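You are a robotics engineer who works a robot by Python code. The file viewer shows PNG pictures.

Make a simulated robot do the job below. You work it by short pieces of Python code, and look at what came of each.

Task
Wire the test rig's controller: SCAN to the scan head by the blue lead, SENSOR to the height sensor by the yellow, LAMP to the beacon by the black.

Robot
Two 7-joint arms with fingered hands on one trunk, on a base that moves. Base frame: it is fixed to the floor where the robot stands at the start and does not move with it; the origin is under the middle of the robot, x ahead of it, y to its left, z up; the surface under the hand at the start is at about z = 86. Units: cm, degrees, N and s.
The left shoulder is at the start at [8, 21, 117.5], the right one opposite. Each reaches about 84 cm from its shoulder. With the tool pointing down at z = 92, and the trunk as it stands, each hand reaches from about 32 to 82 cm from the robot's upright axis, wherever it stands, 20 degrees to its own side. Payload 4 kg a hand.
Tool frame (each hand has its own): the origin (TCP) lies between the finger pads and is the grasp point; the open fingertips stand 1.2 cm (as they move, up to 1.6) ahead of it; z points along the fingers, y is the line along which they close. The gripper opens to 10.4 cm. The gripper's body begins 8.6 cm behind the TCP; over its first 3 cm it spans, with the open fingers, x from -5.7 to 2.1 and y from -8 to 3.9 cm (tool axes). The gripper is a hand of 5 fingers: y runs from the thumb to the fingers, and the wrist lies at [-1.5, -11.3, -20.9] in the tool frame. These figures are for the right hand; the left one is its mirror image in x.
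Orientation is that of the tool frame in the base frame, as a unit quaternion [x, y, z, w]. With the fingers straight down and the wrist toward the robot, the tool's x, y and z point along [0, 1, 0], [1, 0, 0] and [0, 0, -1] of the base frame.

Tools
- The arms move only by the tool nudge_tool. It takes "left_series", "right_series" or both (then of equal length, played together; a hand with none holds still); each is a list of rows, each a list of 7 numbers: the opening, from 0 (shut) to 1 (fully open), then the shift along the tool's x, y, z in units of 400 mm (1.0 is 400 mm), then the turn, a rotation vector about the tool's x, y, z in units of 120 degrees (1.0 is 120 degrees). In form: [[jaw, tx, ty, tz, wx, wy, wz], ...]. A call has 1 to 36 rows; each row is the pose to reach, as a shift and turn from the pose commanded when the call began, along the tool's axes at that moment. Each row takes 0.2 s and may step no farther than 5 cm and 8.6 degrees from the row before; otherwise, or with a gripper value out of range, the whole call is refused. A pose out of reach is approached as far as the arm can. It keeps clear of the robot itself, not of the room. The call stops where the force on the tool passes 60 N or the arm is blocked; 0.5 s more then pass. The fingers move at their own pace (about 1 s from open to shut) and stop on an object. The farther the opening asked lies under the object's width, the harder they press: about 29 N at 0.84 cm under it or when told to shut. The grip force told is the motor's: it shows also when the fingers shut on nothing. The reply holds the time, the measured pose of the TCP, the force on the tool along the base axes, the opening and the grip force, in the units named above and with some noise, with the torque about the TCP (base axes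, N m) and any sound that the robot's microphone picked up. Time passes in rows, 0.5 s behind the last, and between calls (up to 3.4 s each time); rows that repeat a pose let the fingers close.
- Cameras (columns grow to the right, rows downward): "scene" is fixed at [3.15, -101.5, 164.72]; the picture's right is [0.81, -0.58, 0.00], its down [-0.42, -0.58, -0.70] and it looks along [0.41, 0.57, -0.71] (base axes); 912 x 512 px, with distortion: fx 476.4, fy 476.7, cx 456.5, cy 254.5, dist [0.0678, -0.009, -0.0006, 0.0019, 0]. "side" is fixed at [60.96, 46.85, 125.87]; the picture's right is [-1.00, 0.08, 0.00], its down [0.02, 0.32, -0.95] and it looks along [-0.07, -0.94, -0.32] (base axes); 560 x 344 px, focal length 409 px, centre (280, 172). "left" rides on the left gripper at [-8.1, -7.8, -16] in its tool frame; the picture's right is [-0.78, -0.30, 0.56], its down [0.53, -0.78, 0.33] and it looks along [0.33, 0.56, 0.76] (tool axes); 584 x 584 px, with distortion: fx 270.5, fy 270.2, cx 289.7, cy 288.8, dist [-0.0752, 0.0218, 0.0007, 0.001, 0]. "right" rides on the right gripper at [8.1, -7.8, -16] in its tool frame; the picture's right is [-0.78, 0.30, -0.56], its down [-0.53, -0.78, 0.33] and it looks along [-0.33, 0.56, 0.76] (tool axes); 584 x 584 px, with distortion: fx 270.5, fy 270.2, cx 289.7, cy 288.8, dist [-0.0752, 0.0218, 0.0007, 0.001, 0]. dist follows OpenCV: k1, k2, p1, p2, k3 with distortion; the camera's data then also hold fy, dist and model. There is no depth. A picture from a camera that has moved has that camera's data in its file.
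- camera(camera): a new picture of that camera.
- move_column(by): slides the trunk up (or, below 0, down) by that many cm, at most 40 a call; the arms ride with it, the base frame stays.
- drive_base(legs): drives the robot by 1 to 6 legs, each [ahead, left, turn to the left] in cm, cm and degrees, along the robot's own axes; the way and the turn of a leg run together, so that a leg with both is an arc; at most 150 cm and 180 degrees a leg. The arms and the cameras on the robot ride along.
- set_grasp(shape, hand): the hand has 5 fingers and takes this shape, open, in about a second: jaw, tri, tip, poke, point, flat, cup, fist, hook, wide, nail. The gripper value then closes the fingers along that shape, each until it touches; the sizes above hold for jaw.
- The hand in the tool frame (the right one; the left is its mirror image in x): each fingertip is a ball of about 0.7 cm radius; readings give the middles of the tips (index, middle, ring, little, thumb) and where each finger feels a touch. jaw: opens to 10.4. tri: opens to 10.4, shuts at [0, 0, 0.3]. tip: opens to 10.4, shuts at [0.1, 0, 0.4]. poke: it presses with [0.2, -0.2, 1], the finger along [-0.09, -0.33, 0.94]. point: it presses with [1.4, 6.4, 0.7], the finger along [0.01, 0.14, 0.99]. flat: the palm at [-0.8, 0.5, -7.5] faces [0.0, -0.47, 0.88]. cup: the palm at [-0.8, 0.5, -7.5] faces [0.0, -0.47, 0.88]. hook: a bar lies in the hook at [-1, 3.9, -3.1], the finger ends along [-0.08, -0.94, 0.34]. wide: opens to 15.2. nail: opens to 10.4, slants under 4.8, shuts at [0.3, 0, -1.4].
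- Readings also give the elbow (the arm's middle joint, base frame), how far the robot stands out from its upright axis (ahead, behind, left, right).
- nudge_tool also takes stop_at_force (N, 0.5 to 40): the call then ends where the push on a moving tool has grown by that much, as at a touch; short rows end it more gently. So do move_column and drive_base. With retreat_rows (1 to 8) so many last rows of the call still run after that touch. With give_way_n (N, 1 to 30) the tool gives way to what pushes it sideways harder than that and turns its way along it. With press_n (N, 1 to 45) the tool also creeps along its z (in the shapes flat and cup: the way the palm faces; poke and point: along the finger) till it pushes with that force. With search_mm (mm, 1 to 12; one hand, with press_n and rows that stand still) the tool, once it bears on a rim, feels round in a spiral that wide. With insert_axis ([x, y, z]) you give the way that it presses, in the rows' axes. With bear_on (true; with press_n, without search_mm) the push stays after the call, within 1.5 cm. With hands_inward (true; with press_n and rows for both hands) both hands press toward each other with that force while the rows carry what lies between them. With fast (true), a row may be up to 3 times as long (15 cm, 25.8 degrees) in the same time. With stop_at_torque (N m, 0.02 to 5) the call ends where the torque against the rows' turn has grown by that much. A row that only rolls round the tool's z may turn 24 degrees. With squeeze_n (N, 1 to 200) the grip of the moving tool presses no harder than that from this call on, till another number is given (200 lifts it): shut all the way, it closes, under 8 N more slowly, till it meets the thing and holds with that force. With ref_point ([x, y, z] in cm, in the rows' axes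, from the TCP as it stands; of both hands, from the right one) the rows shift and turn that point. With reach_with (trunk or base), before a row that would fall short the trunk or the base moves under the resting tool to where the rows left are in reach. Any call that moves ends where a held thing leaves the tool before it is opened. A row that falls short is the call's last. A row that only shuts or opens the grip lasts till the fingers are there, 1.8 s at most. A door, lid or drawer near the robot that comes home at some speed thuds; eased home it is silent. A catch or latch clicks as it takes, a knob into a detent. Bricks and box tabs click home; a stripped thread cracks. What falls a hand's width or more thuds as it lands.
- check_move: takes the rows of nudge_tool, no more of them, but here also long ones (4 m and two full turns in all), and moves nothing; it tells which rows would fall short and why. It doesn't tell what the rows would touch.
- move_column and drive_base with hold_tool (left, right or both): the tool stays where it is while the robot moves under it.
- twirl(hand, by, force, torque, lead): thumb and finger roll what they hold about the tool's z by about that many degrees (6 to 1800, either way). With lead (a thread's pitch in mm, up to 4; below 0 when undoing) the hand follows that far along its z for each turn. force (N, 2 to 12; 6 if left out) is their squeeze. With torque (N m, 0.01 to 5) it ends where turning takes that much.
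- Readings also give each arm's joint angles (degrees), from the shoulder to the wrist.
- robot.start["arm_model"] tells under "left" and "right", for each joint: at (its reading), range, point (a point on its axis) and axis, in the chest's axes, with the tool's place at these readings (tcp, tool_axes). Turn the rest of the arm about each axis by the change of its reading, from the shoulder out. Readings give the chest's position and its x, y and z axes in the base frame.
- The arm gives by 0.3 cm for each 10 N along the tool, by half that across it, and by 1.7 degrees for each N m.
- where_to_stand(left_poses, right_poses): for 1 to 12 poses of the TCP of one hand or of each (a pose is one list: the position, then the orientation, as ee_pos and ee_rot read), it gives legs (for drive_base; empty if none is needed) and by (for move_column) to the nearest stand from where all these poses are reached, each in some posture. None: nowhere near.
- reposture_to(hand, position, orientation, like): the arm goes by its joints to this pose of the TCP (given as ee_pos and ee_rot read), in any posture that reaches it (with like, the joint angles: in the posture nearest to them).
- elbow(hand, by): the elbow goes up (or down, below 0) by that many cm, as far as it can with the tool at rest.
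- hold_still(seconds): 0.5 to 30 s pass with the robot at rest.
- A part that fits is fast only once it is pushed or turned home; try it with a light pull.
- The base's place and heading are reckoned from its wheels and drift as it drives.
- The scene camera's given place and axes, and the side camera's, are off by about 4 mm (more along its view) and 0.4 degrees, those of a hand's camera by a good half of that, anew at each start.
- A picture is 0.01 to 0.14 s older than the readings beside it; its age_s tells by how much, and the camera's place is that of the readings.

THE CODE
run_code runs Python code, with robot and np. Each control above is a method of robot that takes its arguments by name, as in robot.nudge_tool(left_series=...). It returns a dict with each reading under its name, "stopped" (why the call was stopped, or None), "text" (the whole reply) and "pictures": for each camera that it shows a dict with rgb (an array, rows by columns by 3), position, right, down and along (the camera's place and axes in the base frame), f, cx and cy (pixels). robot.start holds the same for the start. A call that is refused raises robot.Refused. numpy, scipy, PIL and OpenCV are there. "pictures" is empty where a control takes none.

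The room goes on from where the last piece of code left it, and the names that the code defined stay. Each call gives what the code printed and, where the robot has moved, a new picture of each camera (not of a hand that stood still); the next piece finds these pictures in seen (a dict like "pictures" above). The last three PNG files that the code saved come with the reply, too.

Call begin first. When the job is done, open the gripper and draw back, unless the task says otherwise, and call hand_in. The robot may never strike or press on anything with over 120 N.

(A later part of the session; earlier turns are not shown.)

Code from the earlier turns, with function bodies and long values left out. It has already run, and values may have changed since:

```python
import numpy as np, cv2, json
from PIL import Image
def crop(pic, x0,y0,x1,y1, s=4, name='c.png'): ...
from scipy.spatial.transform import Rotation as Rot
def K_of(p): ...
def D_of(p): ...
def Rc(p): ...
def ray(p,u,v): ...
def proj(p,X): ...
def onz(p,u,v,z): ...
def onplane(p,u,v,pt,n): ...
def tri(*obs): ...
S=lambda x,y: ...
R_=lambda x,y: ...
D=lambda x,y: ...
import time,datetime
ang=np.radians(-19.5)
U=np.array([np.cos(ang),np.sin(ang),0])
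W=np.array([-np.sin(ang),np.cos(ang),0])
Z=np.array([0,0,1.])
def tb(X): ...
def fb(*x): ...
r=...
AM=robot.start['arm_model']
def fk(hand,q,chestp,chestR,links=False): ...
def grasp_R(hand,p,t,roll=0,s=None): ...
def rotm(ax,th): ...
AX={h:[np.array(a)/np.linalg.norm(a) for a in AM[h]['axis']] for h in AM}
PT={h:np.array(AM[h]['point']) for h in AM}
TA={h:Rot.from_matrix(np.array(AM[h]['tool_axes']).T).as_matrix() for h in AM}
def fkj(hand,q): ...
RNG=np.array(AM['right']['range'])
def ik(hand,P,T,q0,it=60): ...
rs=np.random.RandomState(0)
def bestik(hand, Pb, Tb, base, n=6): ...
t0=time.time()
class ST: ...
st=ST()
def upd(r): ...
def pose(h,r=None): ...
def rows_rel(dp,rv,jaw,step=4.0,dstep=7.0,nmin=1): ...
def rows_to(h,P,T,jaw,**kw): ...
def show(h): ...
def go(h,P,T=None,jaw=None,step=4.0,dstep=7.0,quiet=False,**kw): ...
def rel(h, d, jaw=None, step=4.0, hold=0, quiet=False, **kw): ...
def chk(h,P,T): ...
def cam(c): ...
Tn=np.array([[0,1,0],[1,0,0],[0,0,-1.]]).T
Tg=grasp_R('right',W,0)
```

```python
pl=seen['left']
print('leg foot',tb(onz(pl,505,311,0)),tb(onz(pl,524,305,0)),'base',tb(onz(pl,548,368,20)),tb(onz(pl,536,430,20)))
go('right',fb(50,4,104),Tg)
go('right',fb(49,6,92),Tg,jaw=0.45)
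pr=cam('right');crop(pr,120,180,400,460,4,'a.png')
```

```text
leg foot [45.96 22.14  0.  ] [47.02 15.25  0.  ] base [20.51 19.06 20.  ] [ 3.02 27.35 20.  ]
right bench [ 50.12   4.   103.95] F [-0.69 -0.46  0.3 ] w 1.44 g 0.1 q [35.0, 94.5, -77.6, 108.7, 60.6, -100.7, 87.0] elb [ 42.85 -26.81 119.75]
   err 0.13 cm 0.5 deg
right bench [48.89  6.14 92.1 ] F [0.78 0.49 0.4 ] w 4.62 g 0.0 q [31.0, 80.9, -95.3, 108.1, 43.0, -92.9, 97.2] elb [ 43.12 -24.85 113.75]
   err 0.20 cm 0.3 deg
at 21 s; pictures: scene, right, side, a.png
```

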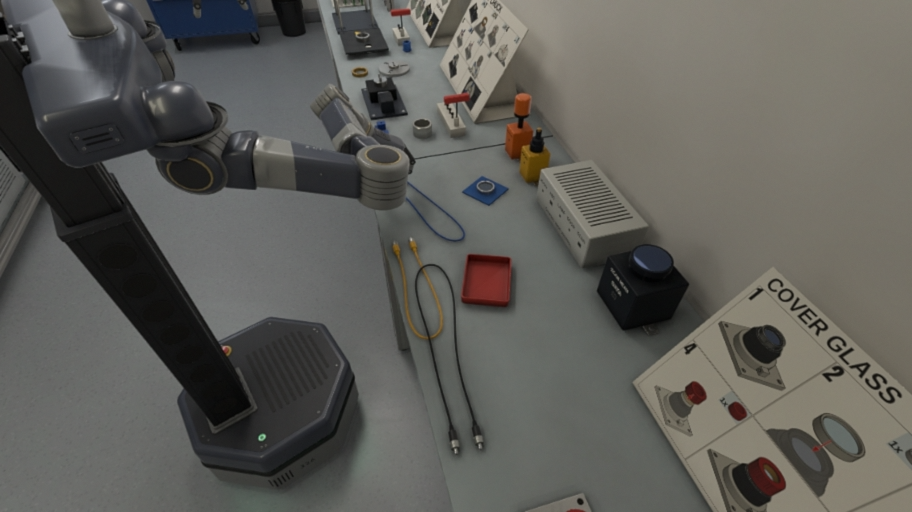

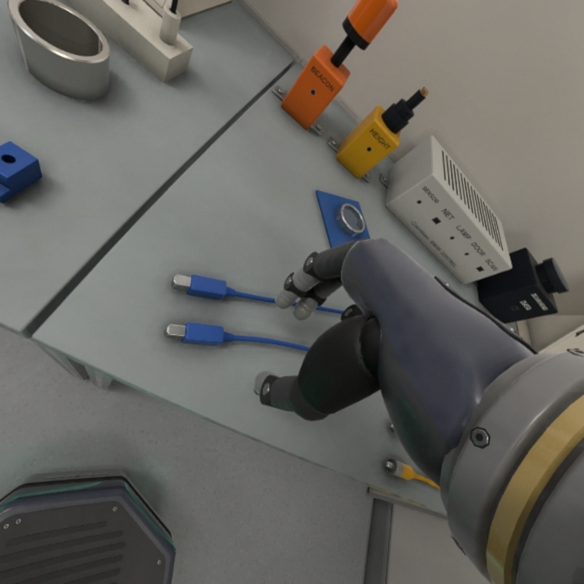

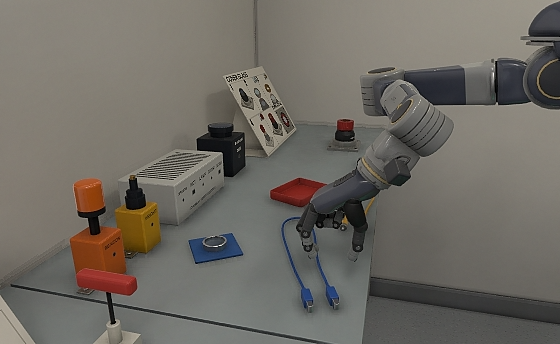

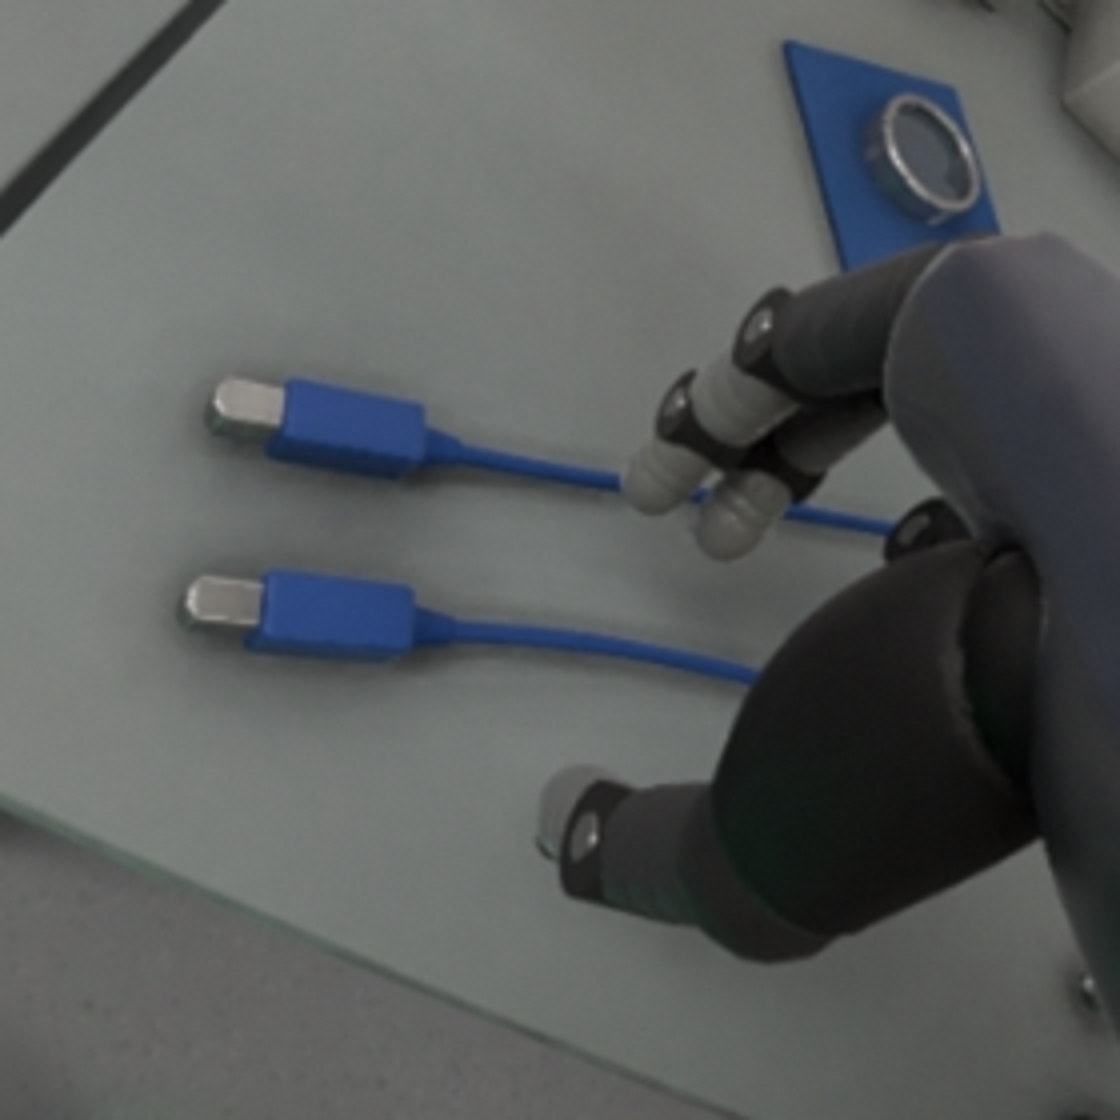

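```python
def avg(c,n=6):
    ps=[cam(c) for _ in range(n)];p=dict(ps[-1]);p['rgb']=np.mean([q['rgb'].astype(float) for q in ps],0)
    for k in ['position','right','down','along']: p[k]=np.mean([q[k] for q in ps],0)
    return p
def zoom(p,c,hw,s=None,name='a.png',gain=1.0,marks=None,hh=None,gamma=1.0):
    # c: pixel or 3D point (base frame)
    c=np.array(c,float);c=proj(p,c) if len(c)==3 else c;hh=hh or hw
    s=s or max(2,int(1000/(2*hw)));x0=int(round(c[0]))-hw;y0=int(round(c[1]))-hh
    M=np.array([[1/s,0,x0],[0,1/s,y0]])
    a=(np.clip(p['rgb'].astype(np.float32)*gain/255,0,1)**gamma*255).astype(np.float32)
    im=np.clip(cv2.warpAffine(a,M,(2*hw*s,2*hh*s),flags=cv2.INTER_CUBIC|cv2.WARP_INVERSE_MAP),0,255).astype(np.uint8)
    if marks is not None:
        for m in marks:
            m=np.array(m,float);m=proj(p,m) if len(m)==3 else m
            cv2.drawMarker(im,(int(round((m[0]-x0)*s)),int(round((m[1]-y0)*s))),(255,0,0),cv2.MARKER_CROSS,9,1)
    if name: Image.fromarray(im).save(name);print(name,'origin',x0,y0,'scale',s)
    return lambda x,y:(p,x0+x/s,y0+y/s)
A1=avg('right');zA1=zoom(A1,(200,310),50,name='a.png',gain=1.3)
Sd=avg('side');zS=zoom(Sd,(320,298),28,name='b.png',gain=1.3)
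go('right',fb(53,16,92),Tg)
A2=avg('right');zA2=zoom(A2,fb(50,12.5,87.3),50,name='c.png',gain=1.3)
```

```text
a.png origin 150 260 scale 10
b.png origin 292 270 scale 17
right bench [53.02 15.78 91.89] F [-0.74  0.59 -1.2 ] w 4.62 g 0.0 q [13.2, 81.2, -91.4, 85.0, 44.3, -89.1, 92.8] elb [ 44.27 -15.85 113.8 ]
   err 0.24 cm 0.3 deg
c.png origin 225 350 scale 10
at 22 s; pictures: scene, right, side, a.png, b.png, c.png
```

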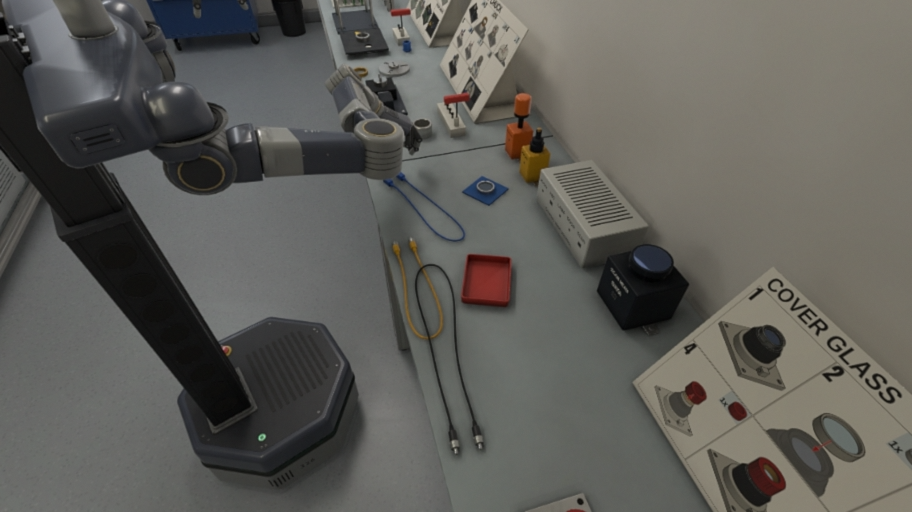

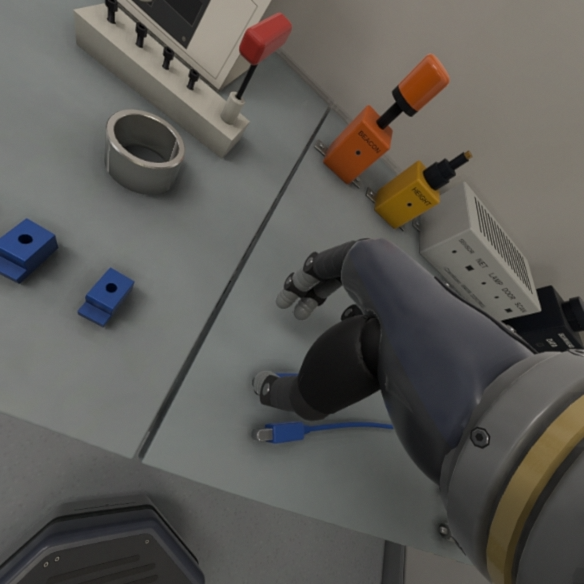

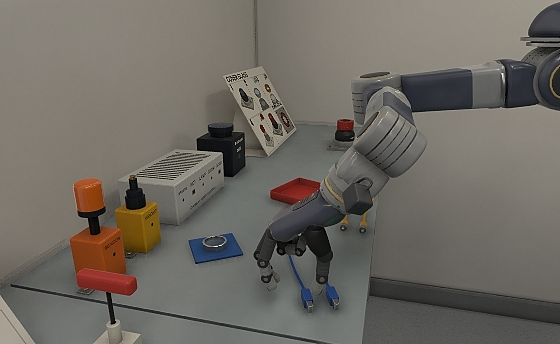

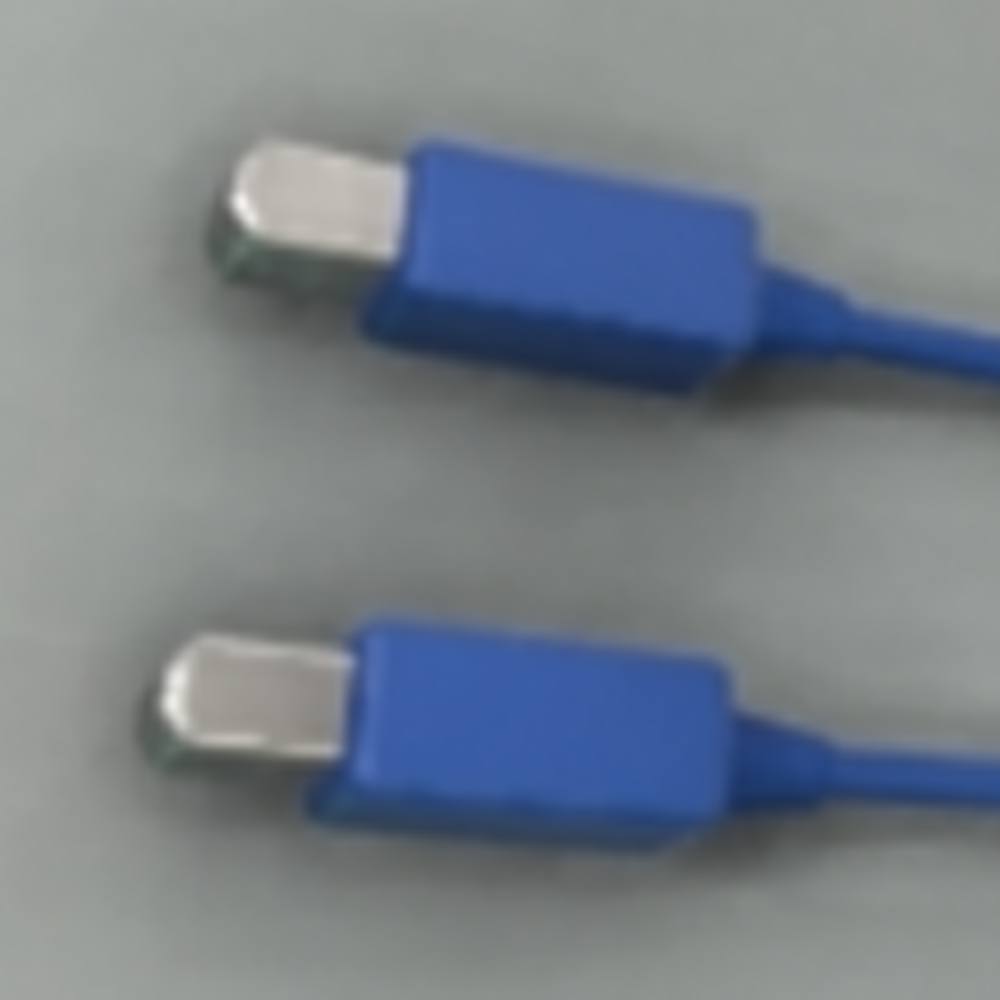

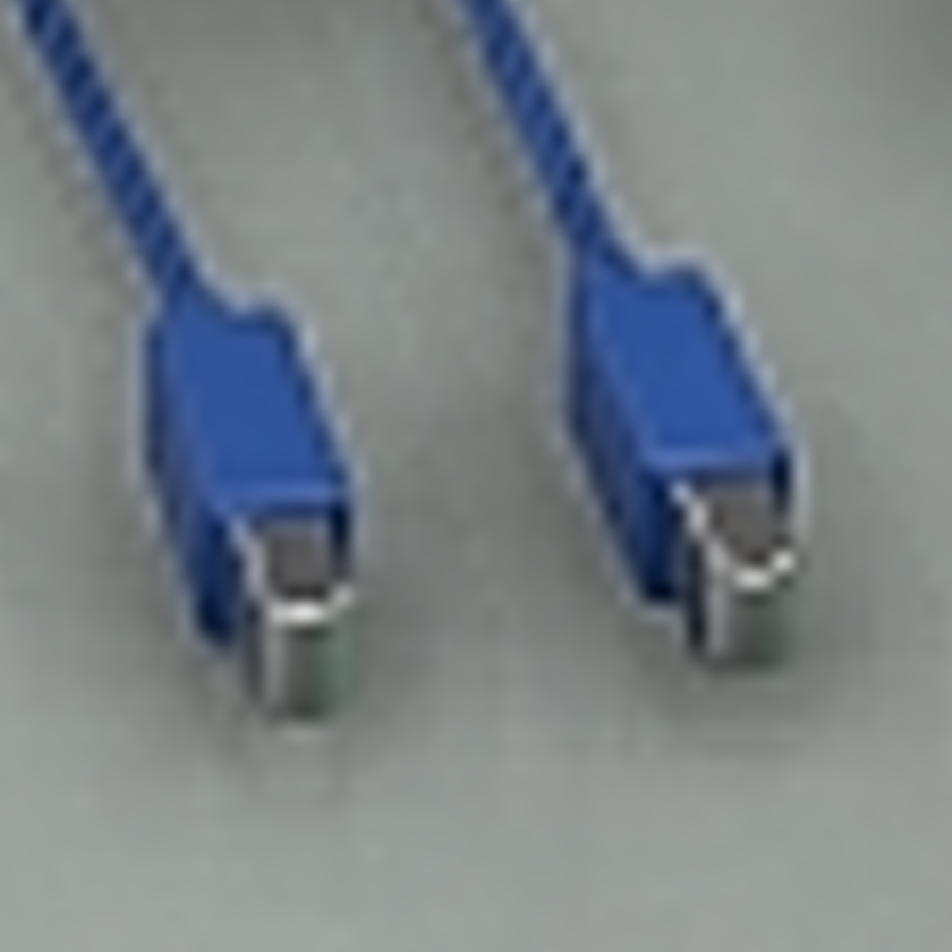

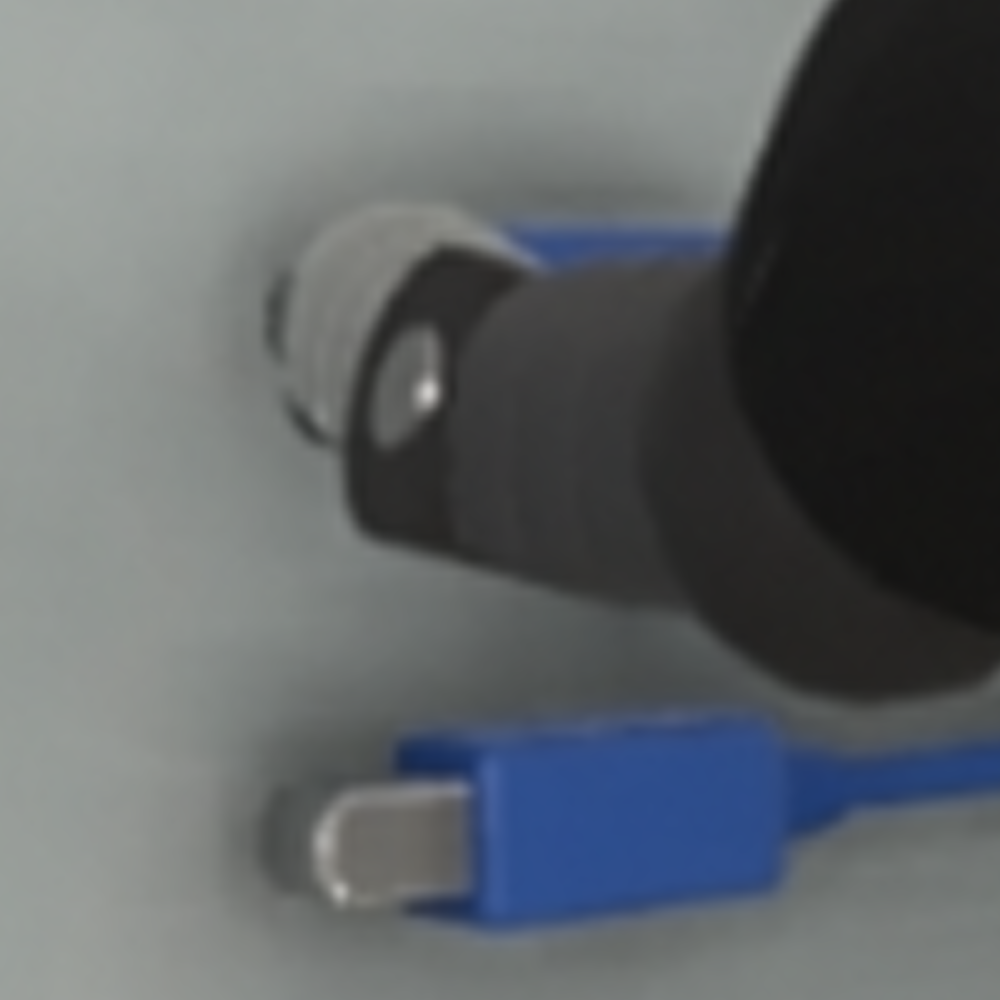

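```python
# near plug (blue2) top corners: A1, A2, side
c={'front_far':[zA1(365,620),zA2(482,735),zS(648,452)],'front_near':[zA1(352,788),zA2(480,925),zS(788,448)],'back_far':[zA1(730,660),zA2(780,715),zS(575,275)],'back_near':[zA1(725,818),zA2(785,885),zS(705,265)],
'front_far_bot':[zA2(397,742),zS(648,605)],'front_near_bot':[zA1(305,820),zA2(400,912)],
'nose_top_tip':[zA1(168,705),zA2(318,850),zS(760,572)],'nose_bot_tip':[zA1(138,735),zA2(268,838),zS(760,660)],
'nose_far':[zA1(208,637),zA2(350,790)],'nose_near':[zA1(192,752),zA2(345,905)]}
for k,o in c.items():
    X,e=tri(*o[:2]);print(k,tb(X),e, tb(tri(*o)[0]),tri(*o)[1])
for nm,px in dict(ff=(425,140),fn=(402,285),bf=(758,207),bn=(752,340),tip=(232,200)).items(): print(nm,tb(onz(*zA1(*px),88.1)))
```

```text
front_far [48.24 12.03 87.34] [0.01, 0.01] [48.06 12.27 88.33] [0.21, 0.29, 0.22]
front_near [47.01 11.52 87.37] [0.05, 0.05] [46.9  11.76 88.27] [0.17, 0.28, 0.2]
back_far [49.34  9.4  87.51] [0.01, 0.01] [49.15  9.68 88.3 ] [0.15, 0.24, 0.18]
back_near [48.15  8.88 87.49] [0.04, 0.04] [48.01  9.18 88.28] [0.14, 0.25, 0.19]
front_far_bot [47.99 12.74 87.34] [0.04, 0.04] [47.99 12.74 87.34] [0.04, 0.04]
front_near_bot [46.97 11.56 86.15] [0.04, 0.04] [46.97 11.56 86.15] [0.04, 0.04]
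nose_top_tip [47.05 12.93 87.02] [0.0, 0.0] [46.94 13.11 87.93] [0.19, 0.26, 0.2]
nose_bot_tip [47.03 12.93 86.11] [0.04, 0.04] [46.92 13.12 87.05] [0.2, 0.25, 0.18]
nose_far [47.53 12.97 87.3 ] [0.03, 0.03] [47.53 12.97 87.3 ] [0.03, 0.03]
nose_near [46.77 12.63 87.18] [0.02, 0.02] [46.77 12.63 87.18] [0.02, 0.02]
ff [51.59 13.6  88.1 ]
fn [50.42 13.16 88.1 ]
bf [52.7  11.05 88.1 ]
bn [51.61 10.57 88.1 ]
tip [50.3  14.54 88.1 ]
at 22 s; pictures: none, as the robot has not moved
```

```python
go('right',fb(50,5,106),Tg)
Tl=rotm(Z,np.radians(-55))@Tn
chk('left',fb(28,35,108),Tl)
go('left',fb(28,35,108),Tl)
pl=cam('left');zl=zoom(pl,(292,292),292,s=2,name='a.png',gain=1.4)
```

```text
right bench [ 50.07   4.87 105.91] F [ 0.29 -0.22 -0.2 ] w 4.62 g 0.1 q [33.5, 97.9, -76.9, 106.8, 63.7, -100.7, 87.9] elb [ 42.82 -26.21 122.01]
   err 0.17 cm 0.4 deg
every row is in reach
left fingertips at the last pose, as now bent (base frame): [[40.8, 18.5, 107.7], [42.3, 19.3, 107.6], [43.7, 20.2, 108.0], [44.8, 21.3, 109.9], [34.6, 28.4, 107.8]]
left bench [ 27.93  35.03 108.03] F [0.06 0.13 0.  ] w 10.39 g 0.1 q [72.5, 76.2, -51.9, 113.6, 102.2, -94.5, -13.7] elb [ -1.83  51.08 109.81]
   err 0.08 cm 0.5 deg
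a.png origin 0 0 scale 2
at 25 s; pictures: scene, right, left, side, a.png
```

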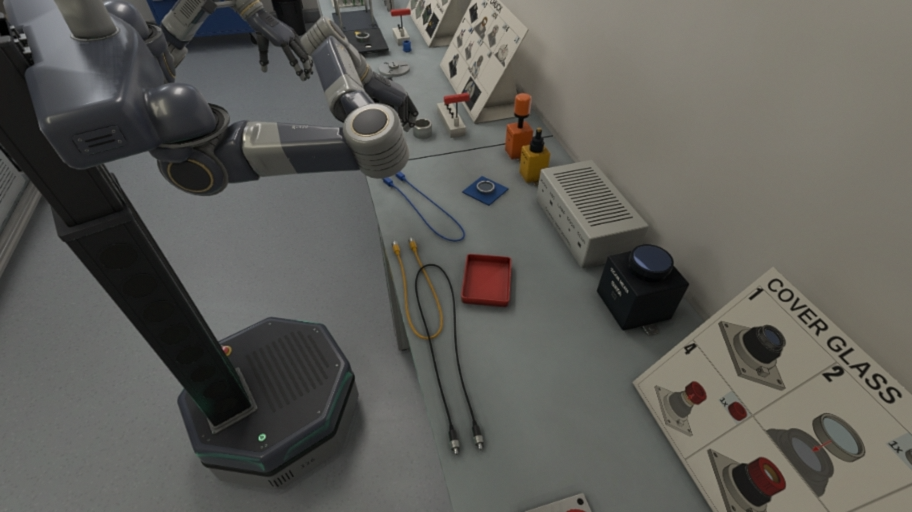

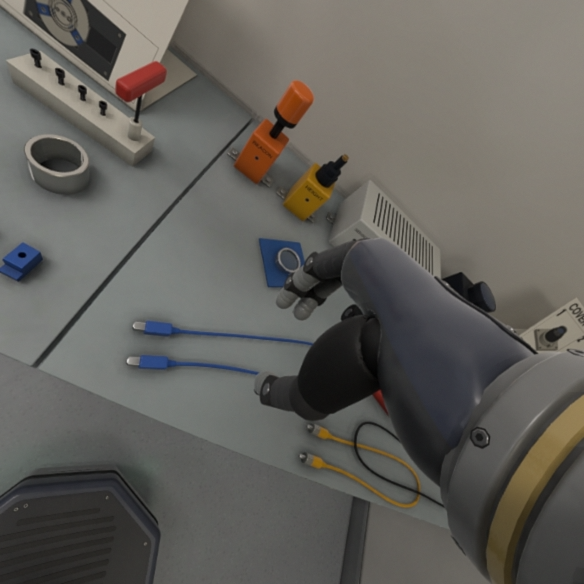

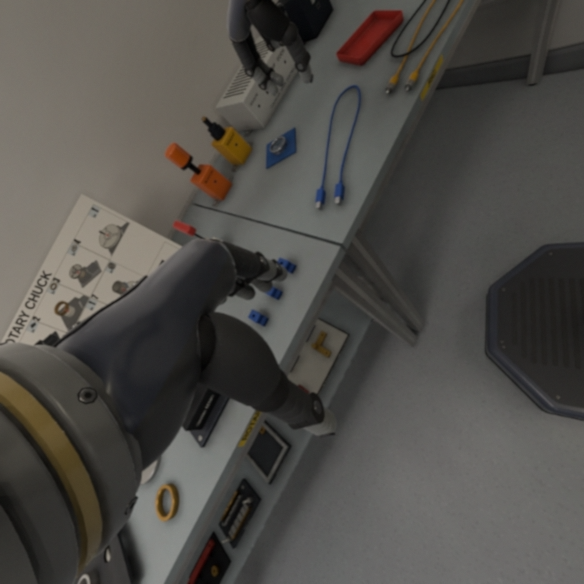

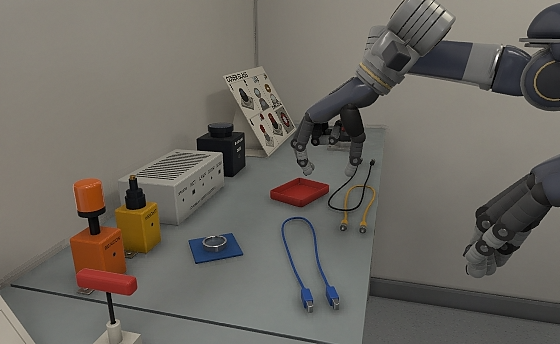

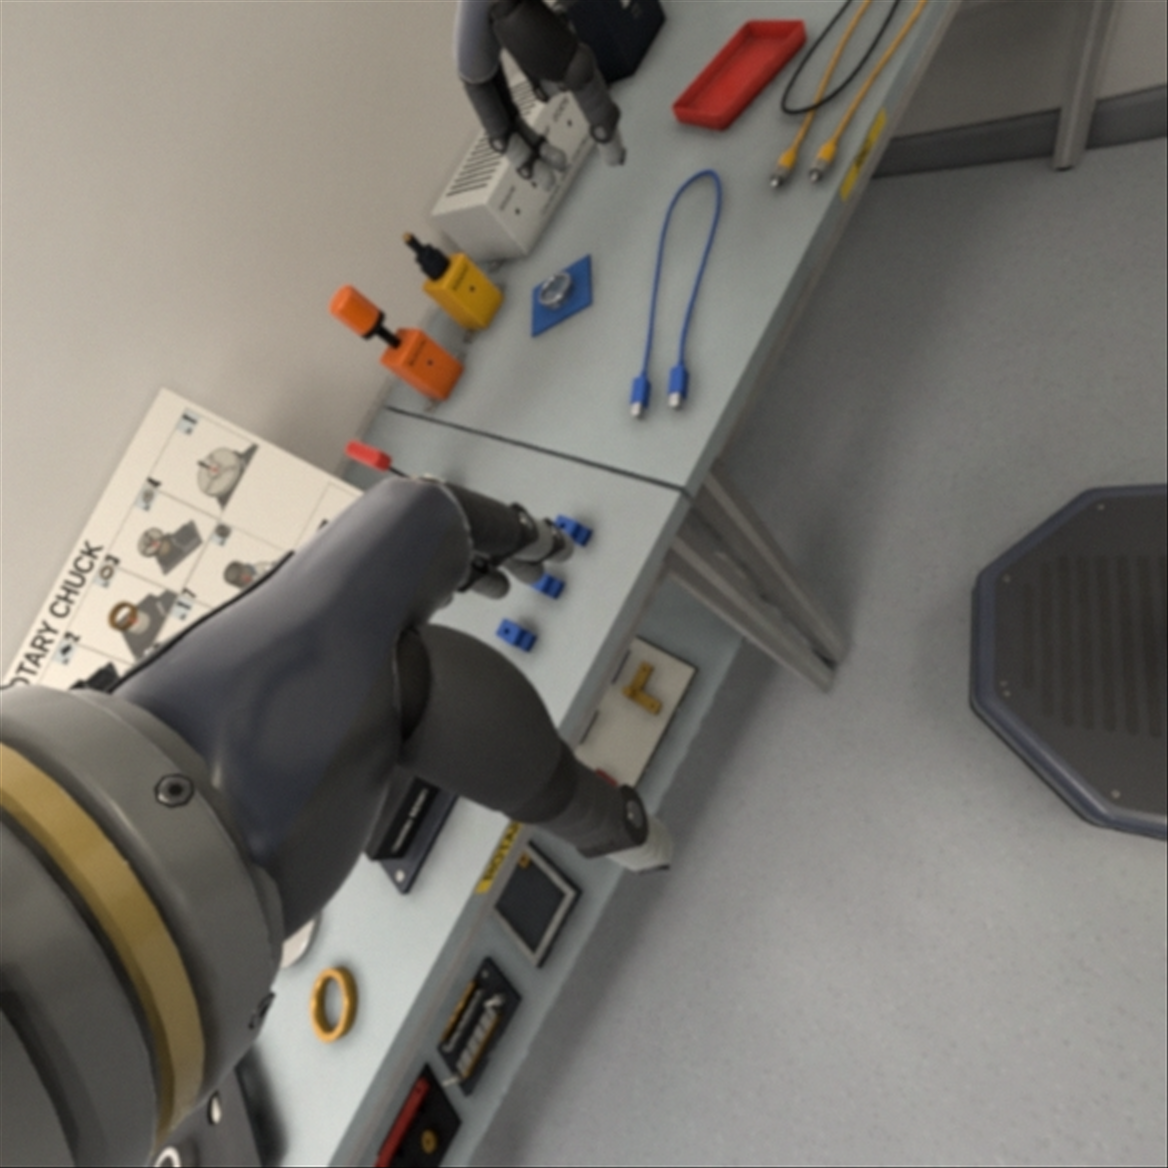

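```python
go('left',fb(16,50,119),rotm(Z,ang)@Tn)
def natT(t,yaw=0):
    t=np.radians(t);z=U*np.sin(t)-Z*np.cos(t);x=W;return rotm(Z,np.radians(yaw))@np.array([x,np.cross(z,x),z]).T
go('right',fb(66,-30,108),natT(20),jaw=0.1)
chk('right',fb(75,-36,98),natT(45))
go('right',fb(72,-36,102),natT(45))
```

```text
left bench [ 15.68  49.93 118.99] F [-0.17  0.79 -0.7 ] w 10.39 g 0.0 q [96.3, 86.7, -35.2, 99.2, 106.8, -107.7, -9.1] elb [-13.38  48.77 115.45]
   err 0.33 cm 0.6 deg
right bench [ 65.69 -30.08 108.25] F [-0.44  0.06 -0.6 ] w 1.08 g 0.0 q [89.6, 84.5, -72.8, 97.1, 60.8, -56.3, 29.6] elb [ 22.99 -45.87 115.05]
   err 0.41 cm 0.3 deg
every row is in reach
right fingertips at the last pose, as now bent (base frame): [[60.2, -58.5, 98.6], [59.5, -60.1, 98.7], [53.9, -59.8, 101.4], [53.0, -60.7, 101.8], [58.2, -58.7, 96.9]]
right bench [ 72.22 -36.02 102.25] F [0. 0. 0.] w 1.09 g 0.0 q [92.8, 60.5, -77.2, 85.6, 37.7, -18.0, 21.5] elb [ 20.15 -42.54 103.22]
   err 0.33 cm 0.1 deg
at 32 s; pictures: scene, right, left, side
```

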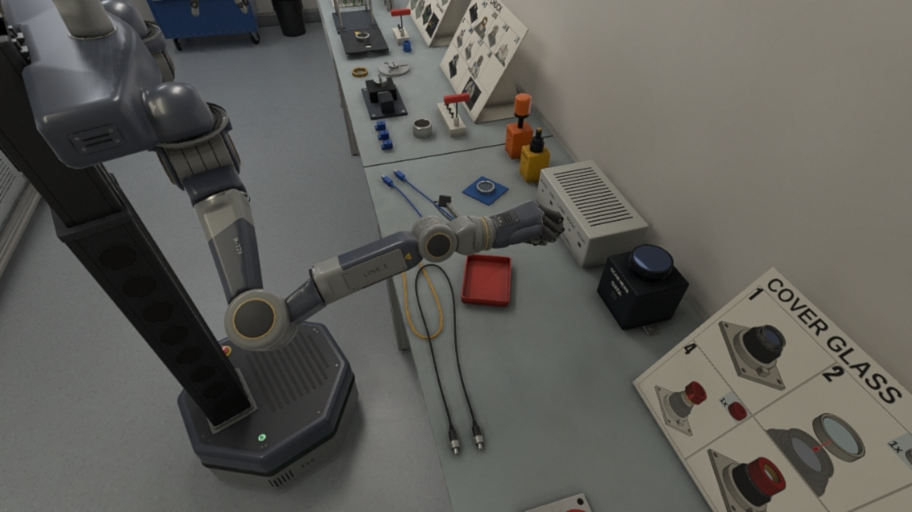

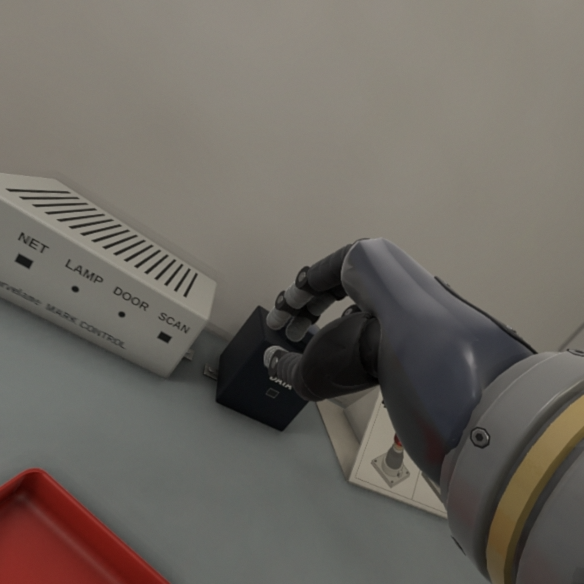

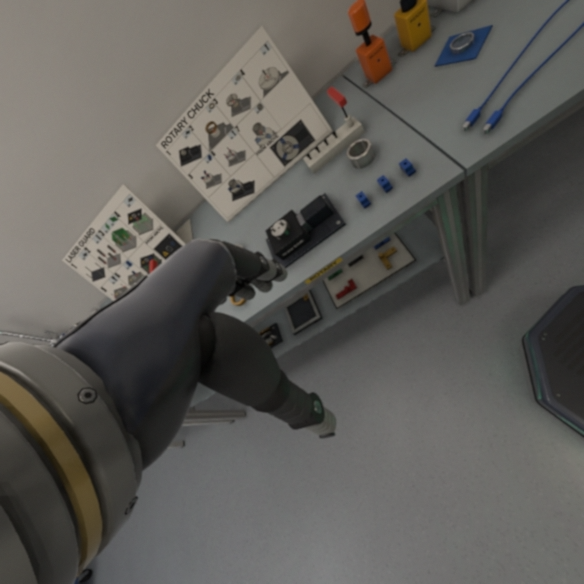

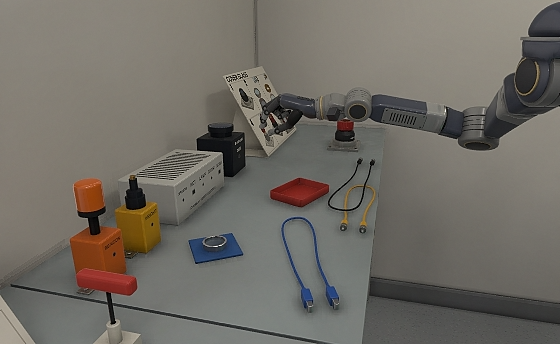

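```python
def rect(p,O,ex,ey,hw,hh,ppc=60,name=None,gain=1.0,gamma=1.0,grid=False):
    xs=np.arange(-hw*ppc,hw*ppc)/ppc;ys=np.arange(-hh*ppc,hh*ppc)/ppc
    X=np.array(O)+xs[None,:,None]*np.array(ex)+ys[:,None,None]*np.array(ey)
    Xc=(X-np.array(p['position']))@Rc(p).T;x=Xc[...,0]/Xc[...,2];y=Xc[...,1]/Xc[...,2];k1,k2,p1,p2,k3=D_of(p);r2=x*x+y*y;f=1+k1*r2+k2*r2**2+k3*r2**3
    K=K_of(p);u=K[0,0]*(x*f+2*p1*x*y+p2*(r2+2*x*x))+K[0,2];v=K[1,1]*(y*f+p1*(r2+2*y*y)+2*p2*x*y)+K[1,2]
    a=(np.clip(p['rgb'].astype(np.float32)*gain/255,0,1)**gamma*255).astype(np.float32)
    im=np.clip(cv2.remap(a,u.astype(np.float32),v.astype(np.float32),cv2.INTER_CUBIC),0,255).astype(np.uint8)
    if grid:
        for i in range(-int(hw),int(hw)+1):
            for j in range(-int(hh),int(hh)+1): cv2.circle(im,(int((i+hw)*ppc),int((j+hh)*ppc)),2,(255,0,0) if (i or j) else (0,255,0),-1)
    if name: Image.fromarray(im).save(name)
    return im
views=[]
def snap(c='right',n=4):
    p=avg(c,n);p['cam']=c
    if c in('right','left'): p['tool']=pose(c)
    views.append(p);return p
robot.hold_still(seconds=0.5);V1=snap()
go('right',fb(78,-38,97),natT(45));robot.hold_still(seconds=0.5);V2=snap()
go('right',fb(77,-48,97),natT(45));robot.hold_still(seconds=0.5);V3=snap()
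ims=[np.hstack([rect(V,fb(83.65,-29.8,91.45),-W,-Z,2,2,100,gain=1.5,grid=True),rect(V,fb(83.65,-44.85,91.45),-W,-Z,2,2,100,gain=3,grid=True),rect(V,fb(83.65,-19.8,91.45),-W,-Z,2,2,100,gain=1.5,grid=True)]) for V in (V1,V2,V3)]
Image.fromarray(np.vstack(ims)).save('a.png')
```

```text
right bench [ 78.05 -37.76  96.82] F [ 0.57  0.2  -0.1 ] w 1.09 g 0.1 q [82.0, 64.0, -81.9, 64.7, 42.9, -4.0, 20.5] elb [ 25.35 -41.82 104.76]
   err 0.30 cm 0.1 deg
right bench [ 76.92 -48.11  97.13] F [-0.32 -0.01  0.2 ] w 1.09 g 0.0 q [82.3, 82.4, -111.9, 48.5, 51.3, 19.4, 44.2] elb [ 26.48 -44.15 115.17]
   err 0.19 cm 0.2 deg
at 35 s; pictures: scene, right, side, a.png
```

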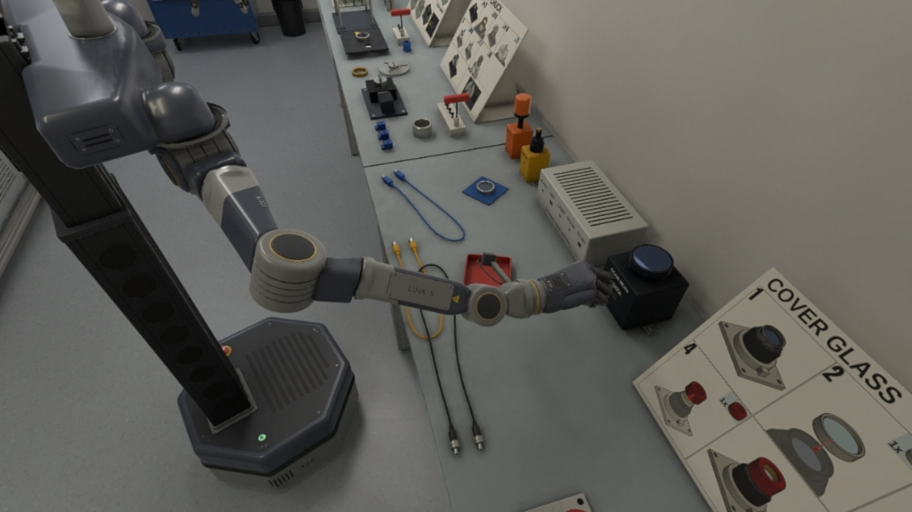

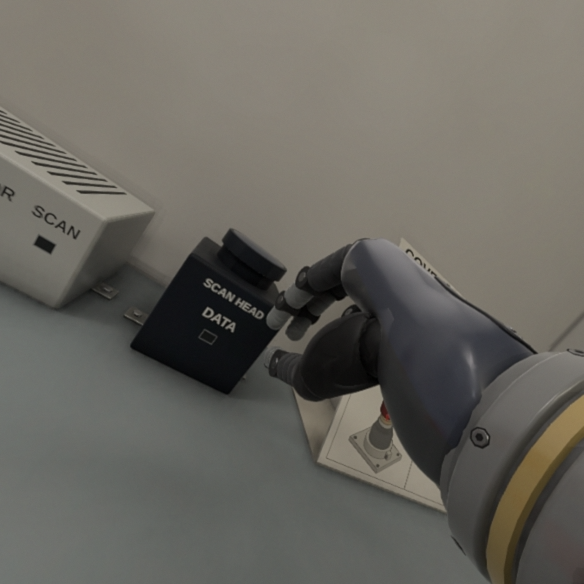

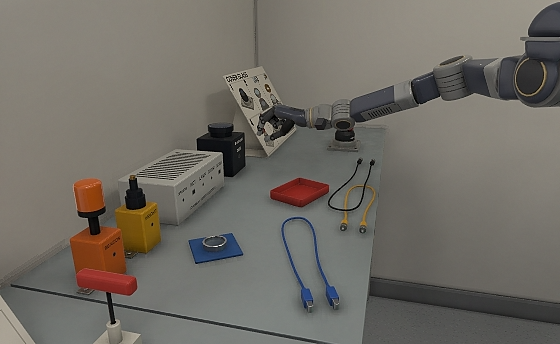

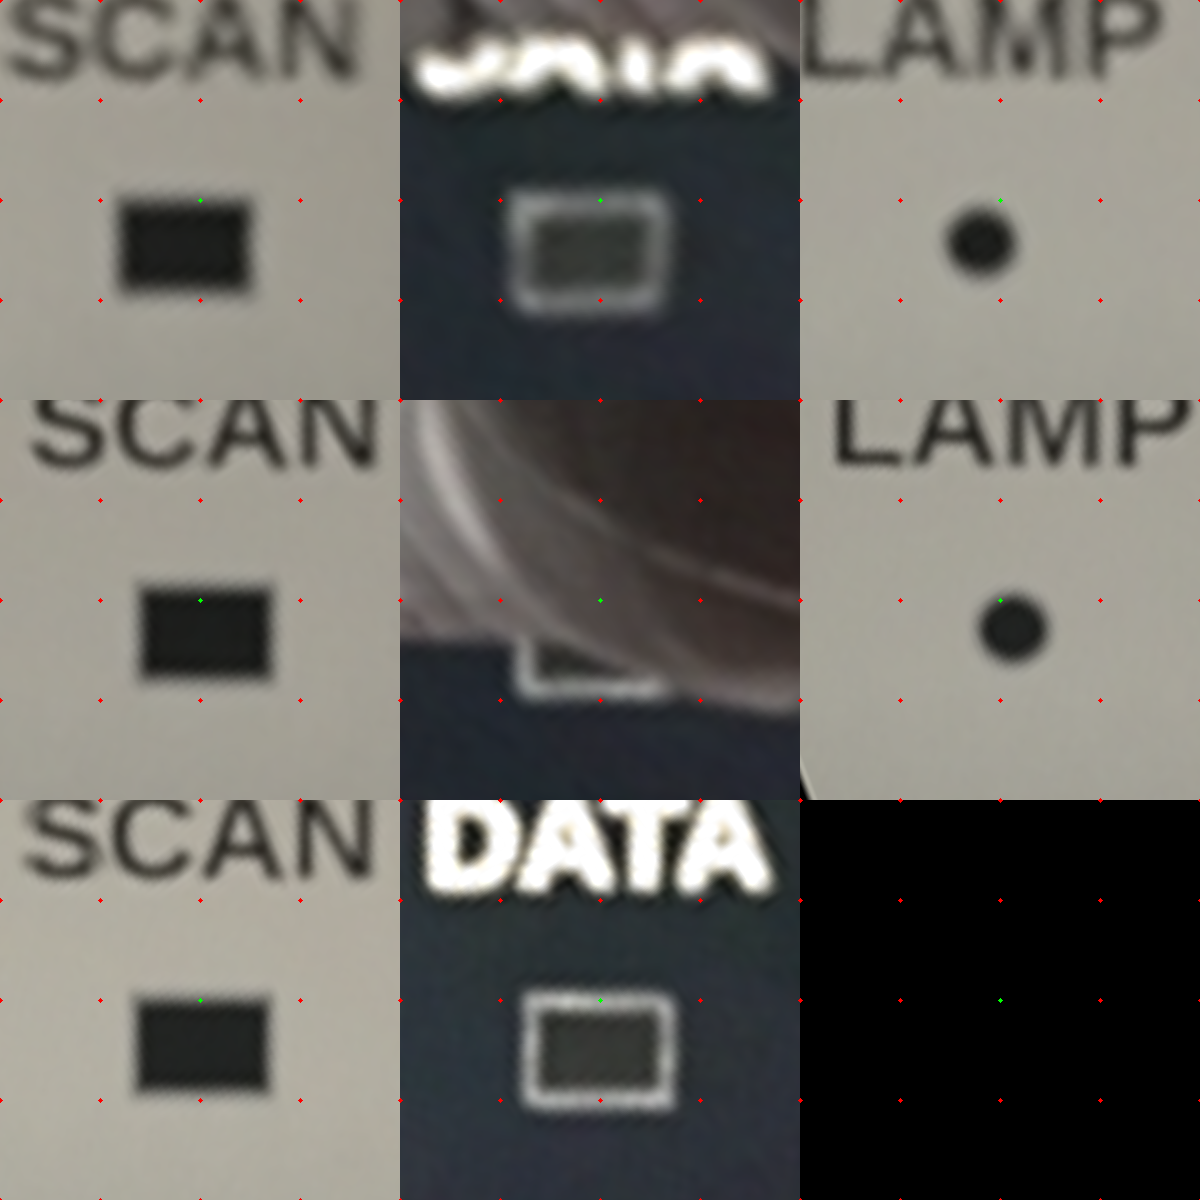

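```python
def gs(h,P,T):
    go(h,P,T,quiet=True);robot.hold_still(seconds=0.5);upd(robot.hold_still(seconds=0.5));show(h);return snap(h,3)
gs('right',fb(70,-40,106),natT(35,20))
gs('right',fb(72,-22,104),natT(40,15))
gs('right',fb(70,-8,106),natT(30,20))
gs('right',fb(66,-5,106),natT(20,-20))
gs('right',fb(62,-15,104),natT(10,-35))
gs('right',fb(58,-25,100),natT(0,10))
gs('right',fb(60,-10,100),rotm(U,np.radians(25))@natT(15,0))
ims=[cv2.resize(v['rgb'].astype(np.uint8),(400,400)) for v in views[3:]]
Image.fromarray(np.vstack([np.hstack(ims[:4]),np.hstack(ims[4:]+[ims[0]*0])])).save('a.png')
```

```text
right bench [ 69.98 -39.77 106.28] F [-0.75 -0.27  0.4 ] w 1.09 g 0.0 q [91.0, 103.6, -115.3, 67.6, 17.0, 29.1, 86.8] elb [ 21.84 -45.27 126.3 ]
right bench [ 72.09 -21.97 103.48] F [ 0.22  0.29 -0.6 ] w 1.09 g 0.0 q [83.7, 87.3, -100.0, 91.7, 13.5, -12.8, 75.7] elb [ 25.89 -44.81 117.51]
   err 0.53 cm 0.7 deg
right bench [ 72.08 -21.99 103.49] F [-0.38  0.18 -0.3 ] w 1.09 g 0.0 q [83.7, 87.4, -100.0, 91.7, 13.5, -12.8, 75.8] elb [ 25.89 -44.81 117.51]
right bench [ 70.08  -8.15 106.17] F [-0.65  0.94 -0.1 ] w 1.09 g 0.0 q [66.3, 102.1, -99.8, 97.5, 37.3, -30.1, 72.4] elb [ 33.31 -39.63 124.63]
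right bench [ 65.62  -5.09 105.91] F [-0.32  0.31  0.1 ] w 1.09 g 0.0 q [40.9, 100.5, -93.3, 95.0, 43.1, -90.1, 94.9] elb [ 41.25 -30.01 124.22]
right bench [ 62.15 -14.99 103.89] F [-0.01  0.32  0.5 ] w 1.09 g 0.1 q [54.5, 99.9, -89.0, 98.7, 53.7, -95.8, 96.4] elb [ 37.45 -35.58 123.47]
right bench [ 58.05 -25.04 100.04] F [-0.54  0.34  0.  ] w 1.09 g 0.1 q [90.2, 94.0, -85.3, 102.2, 79.7, -59.6, 25.7] elb [ 22.71 -46.01 119.2 ]
right bench [ 59.93 -10.02  99.95] F [ 0.15  0.48 -0.8 ] w 1.09 g 0.0 q [80.0, 78.2, -85.3, 114.6, 45.8, -54.0, 73.9] elb [ 27.19 -43.6  110.16]
at 56 s; pictures: scene, right, side, a.png
```

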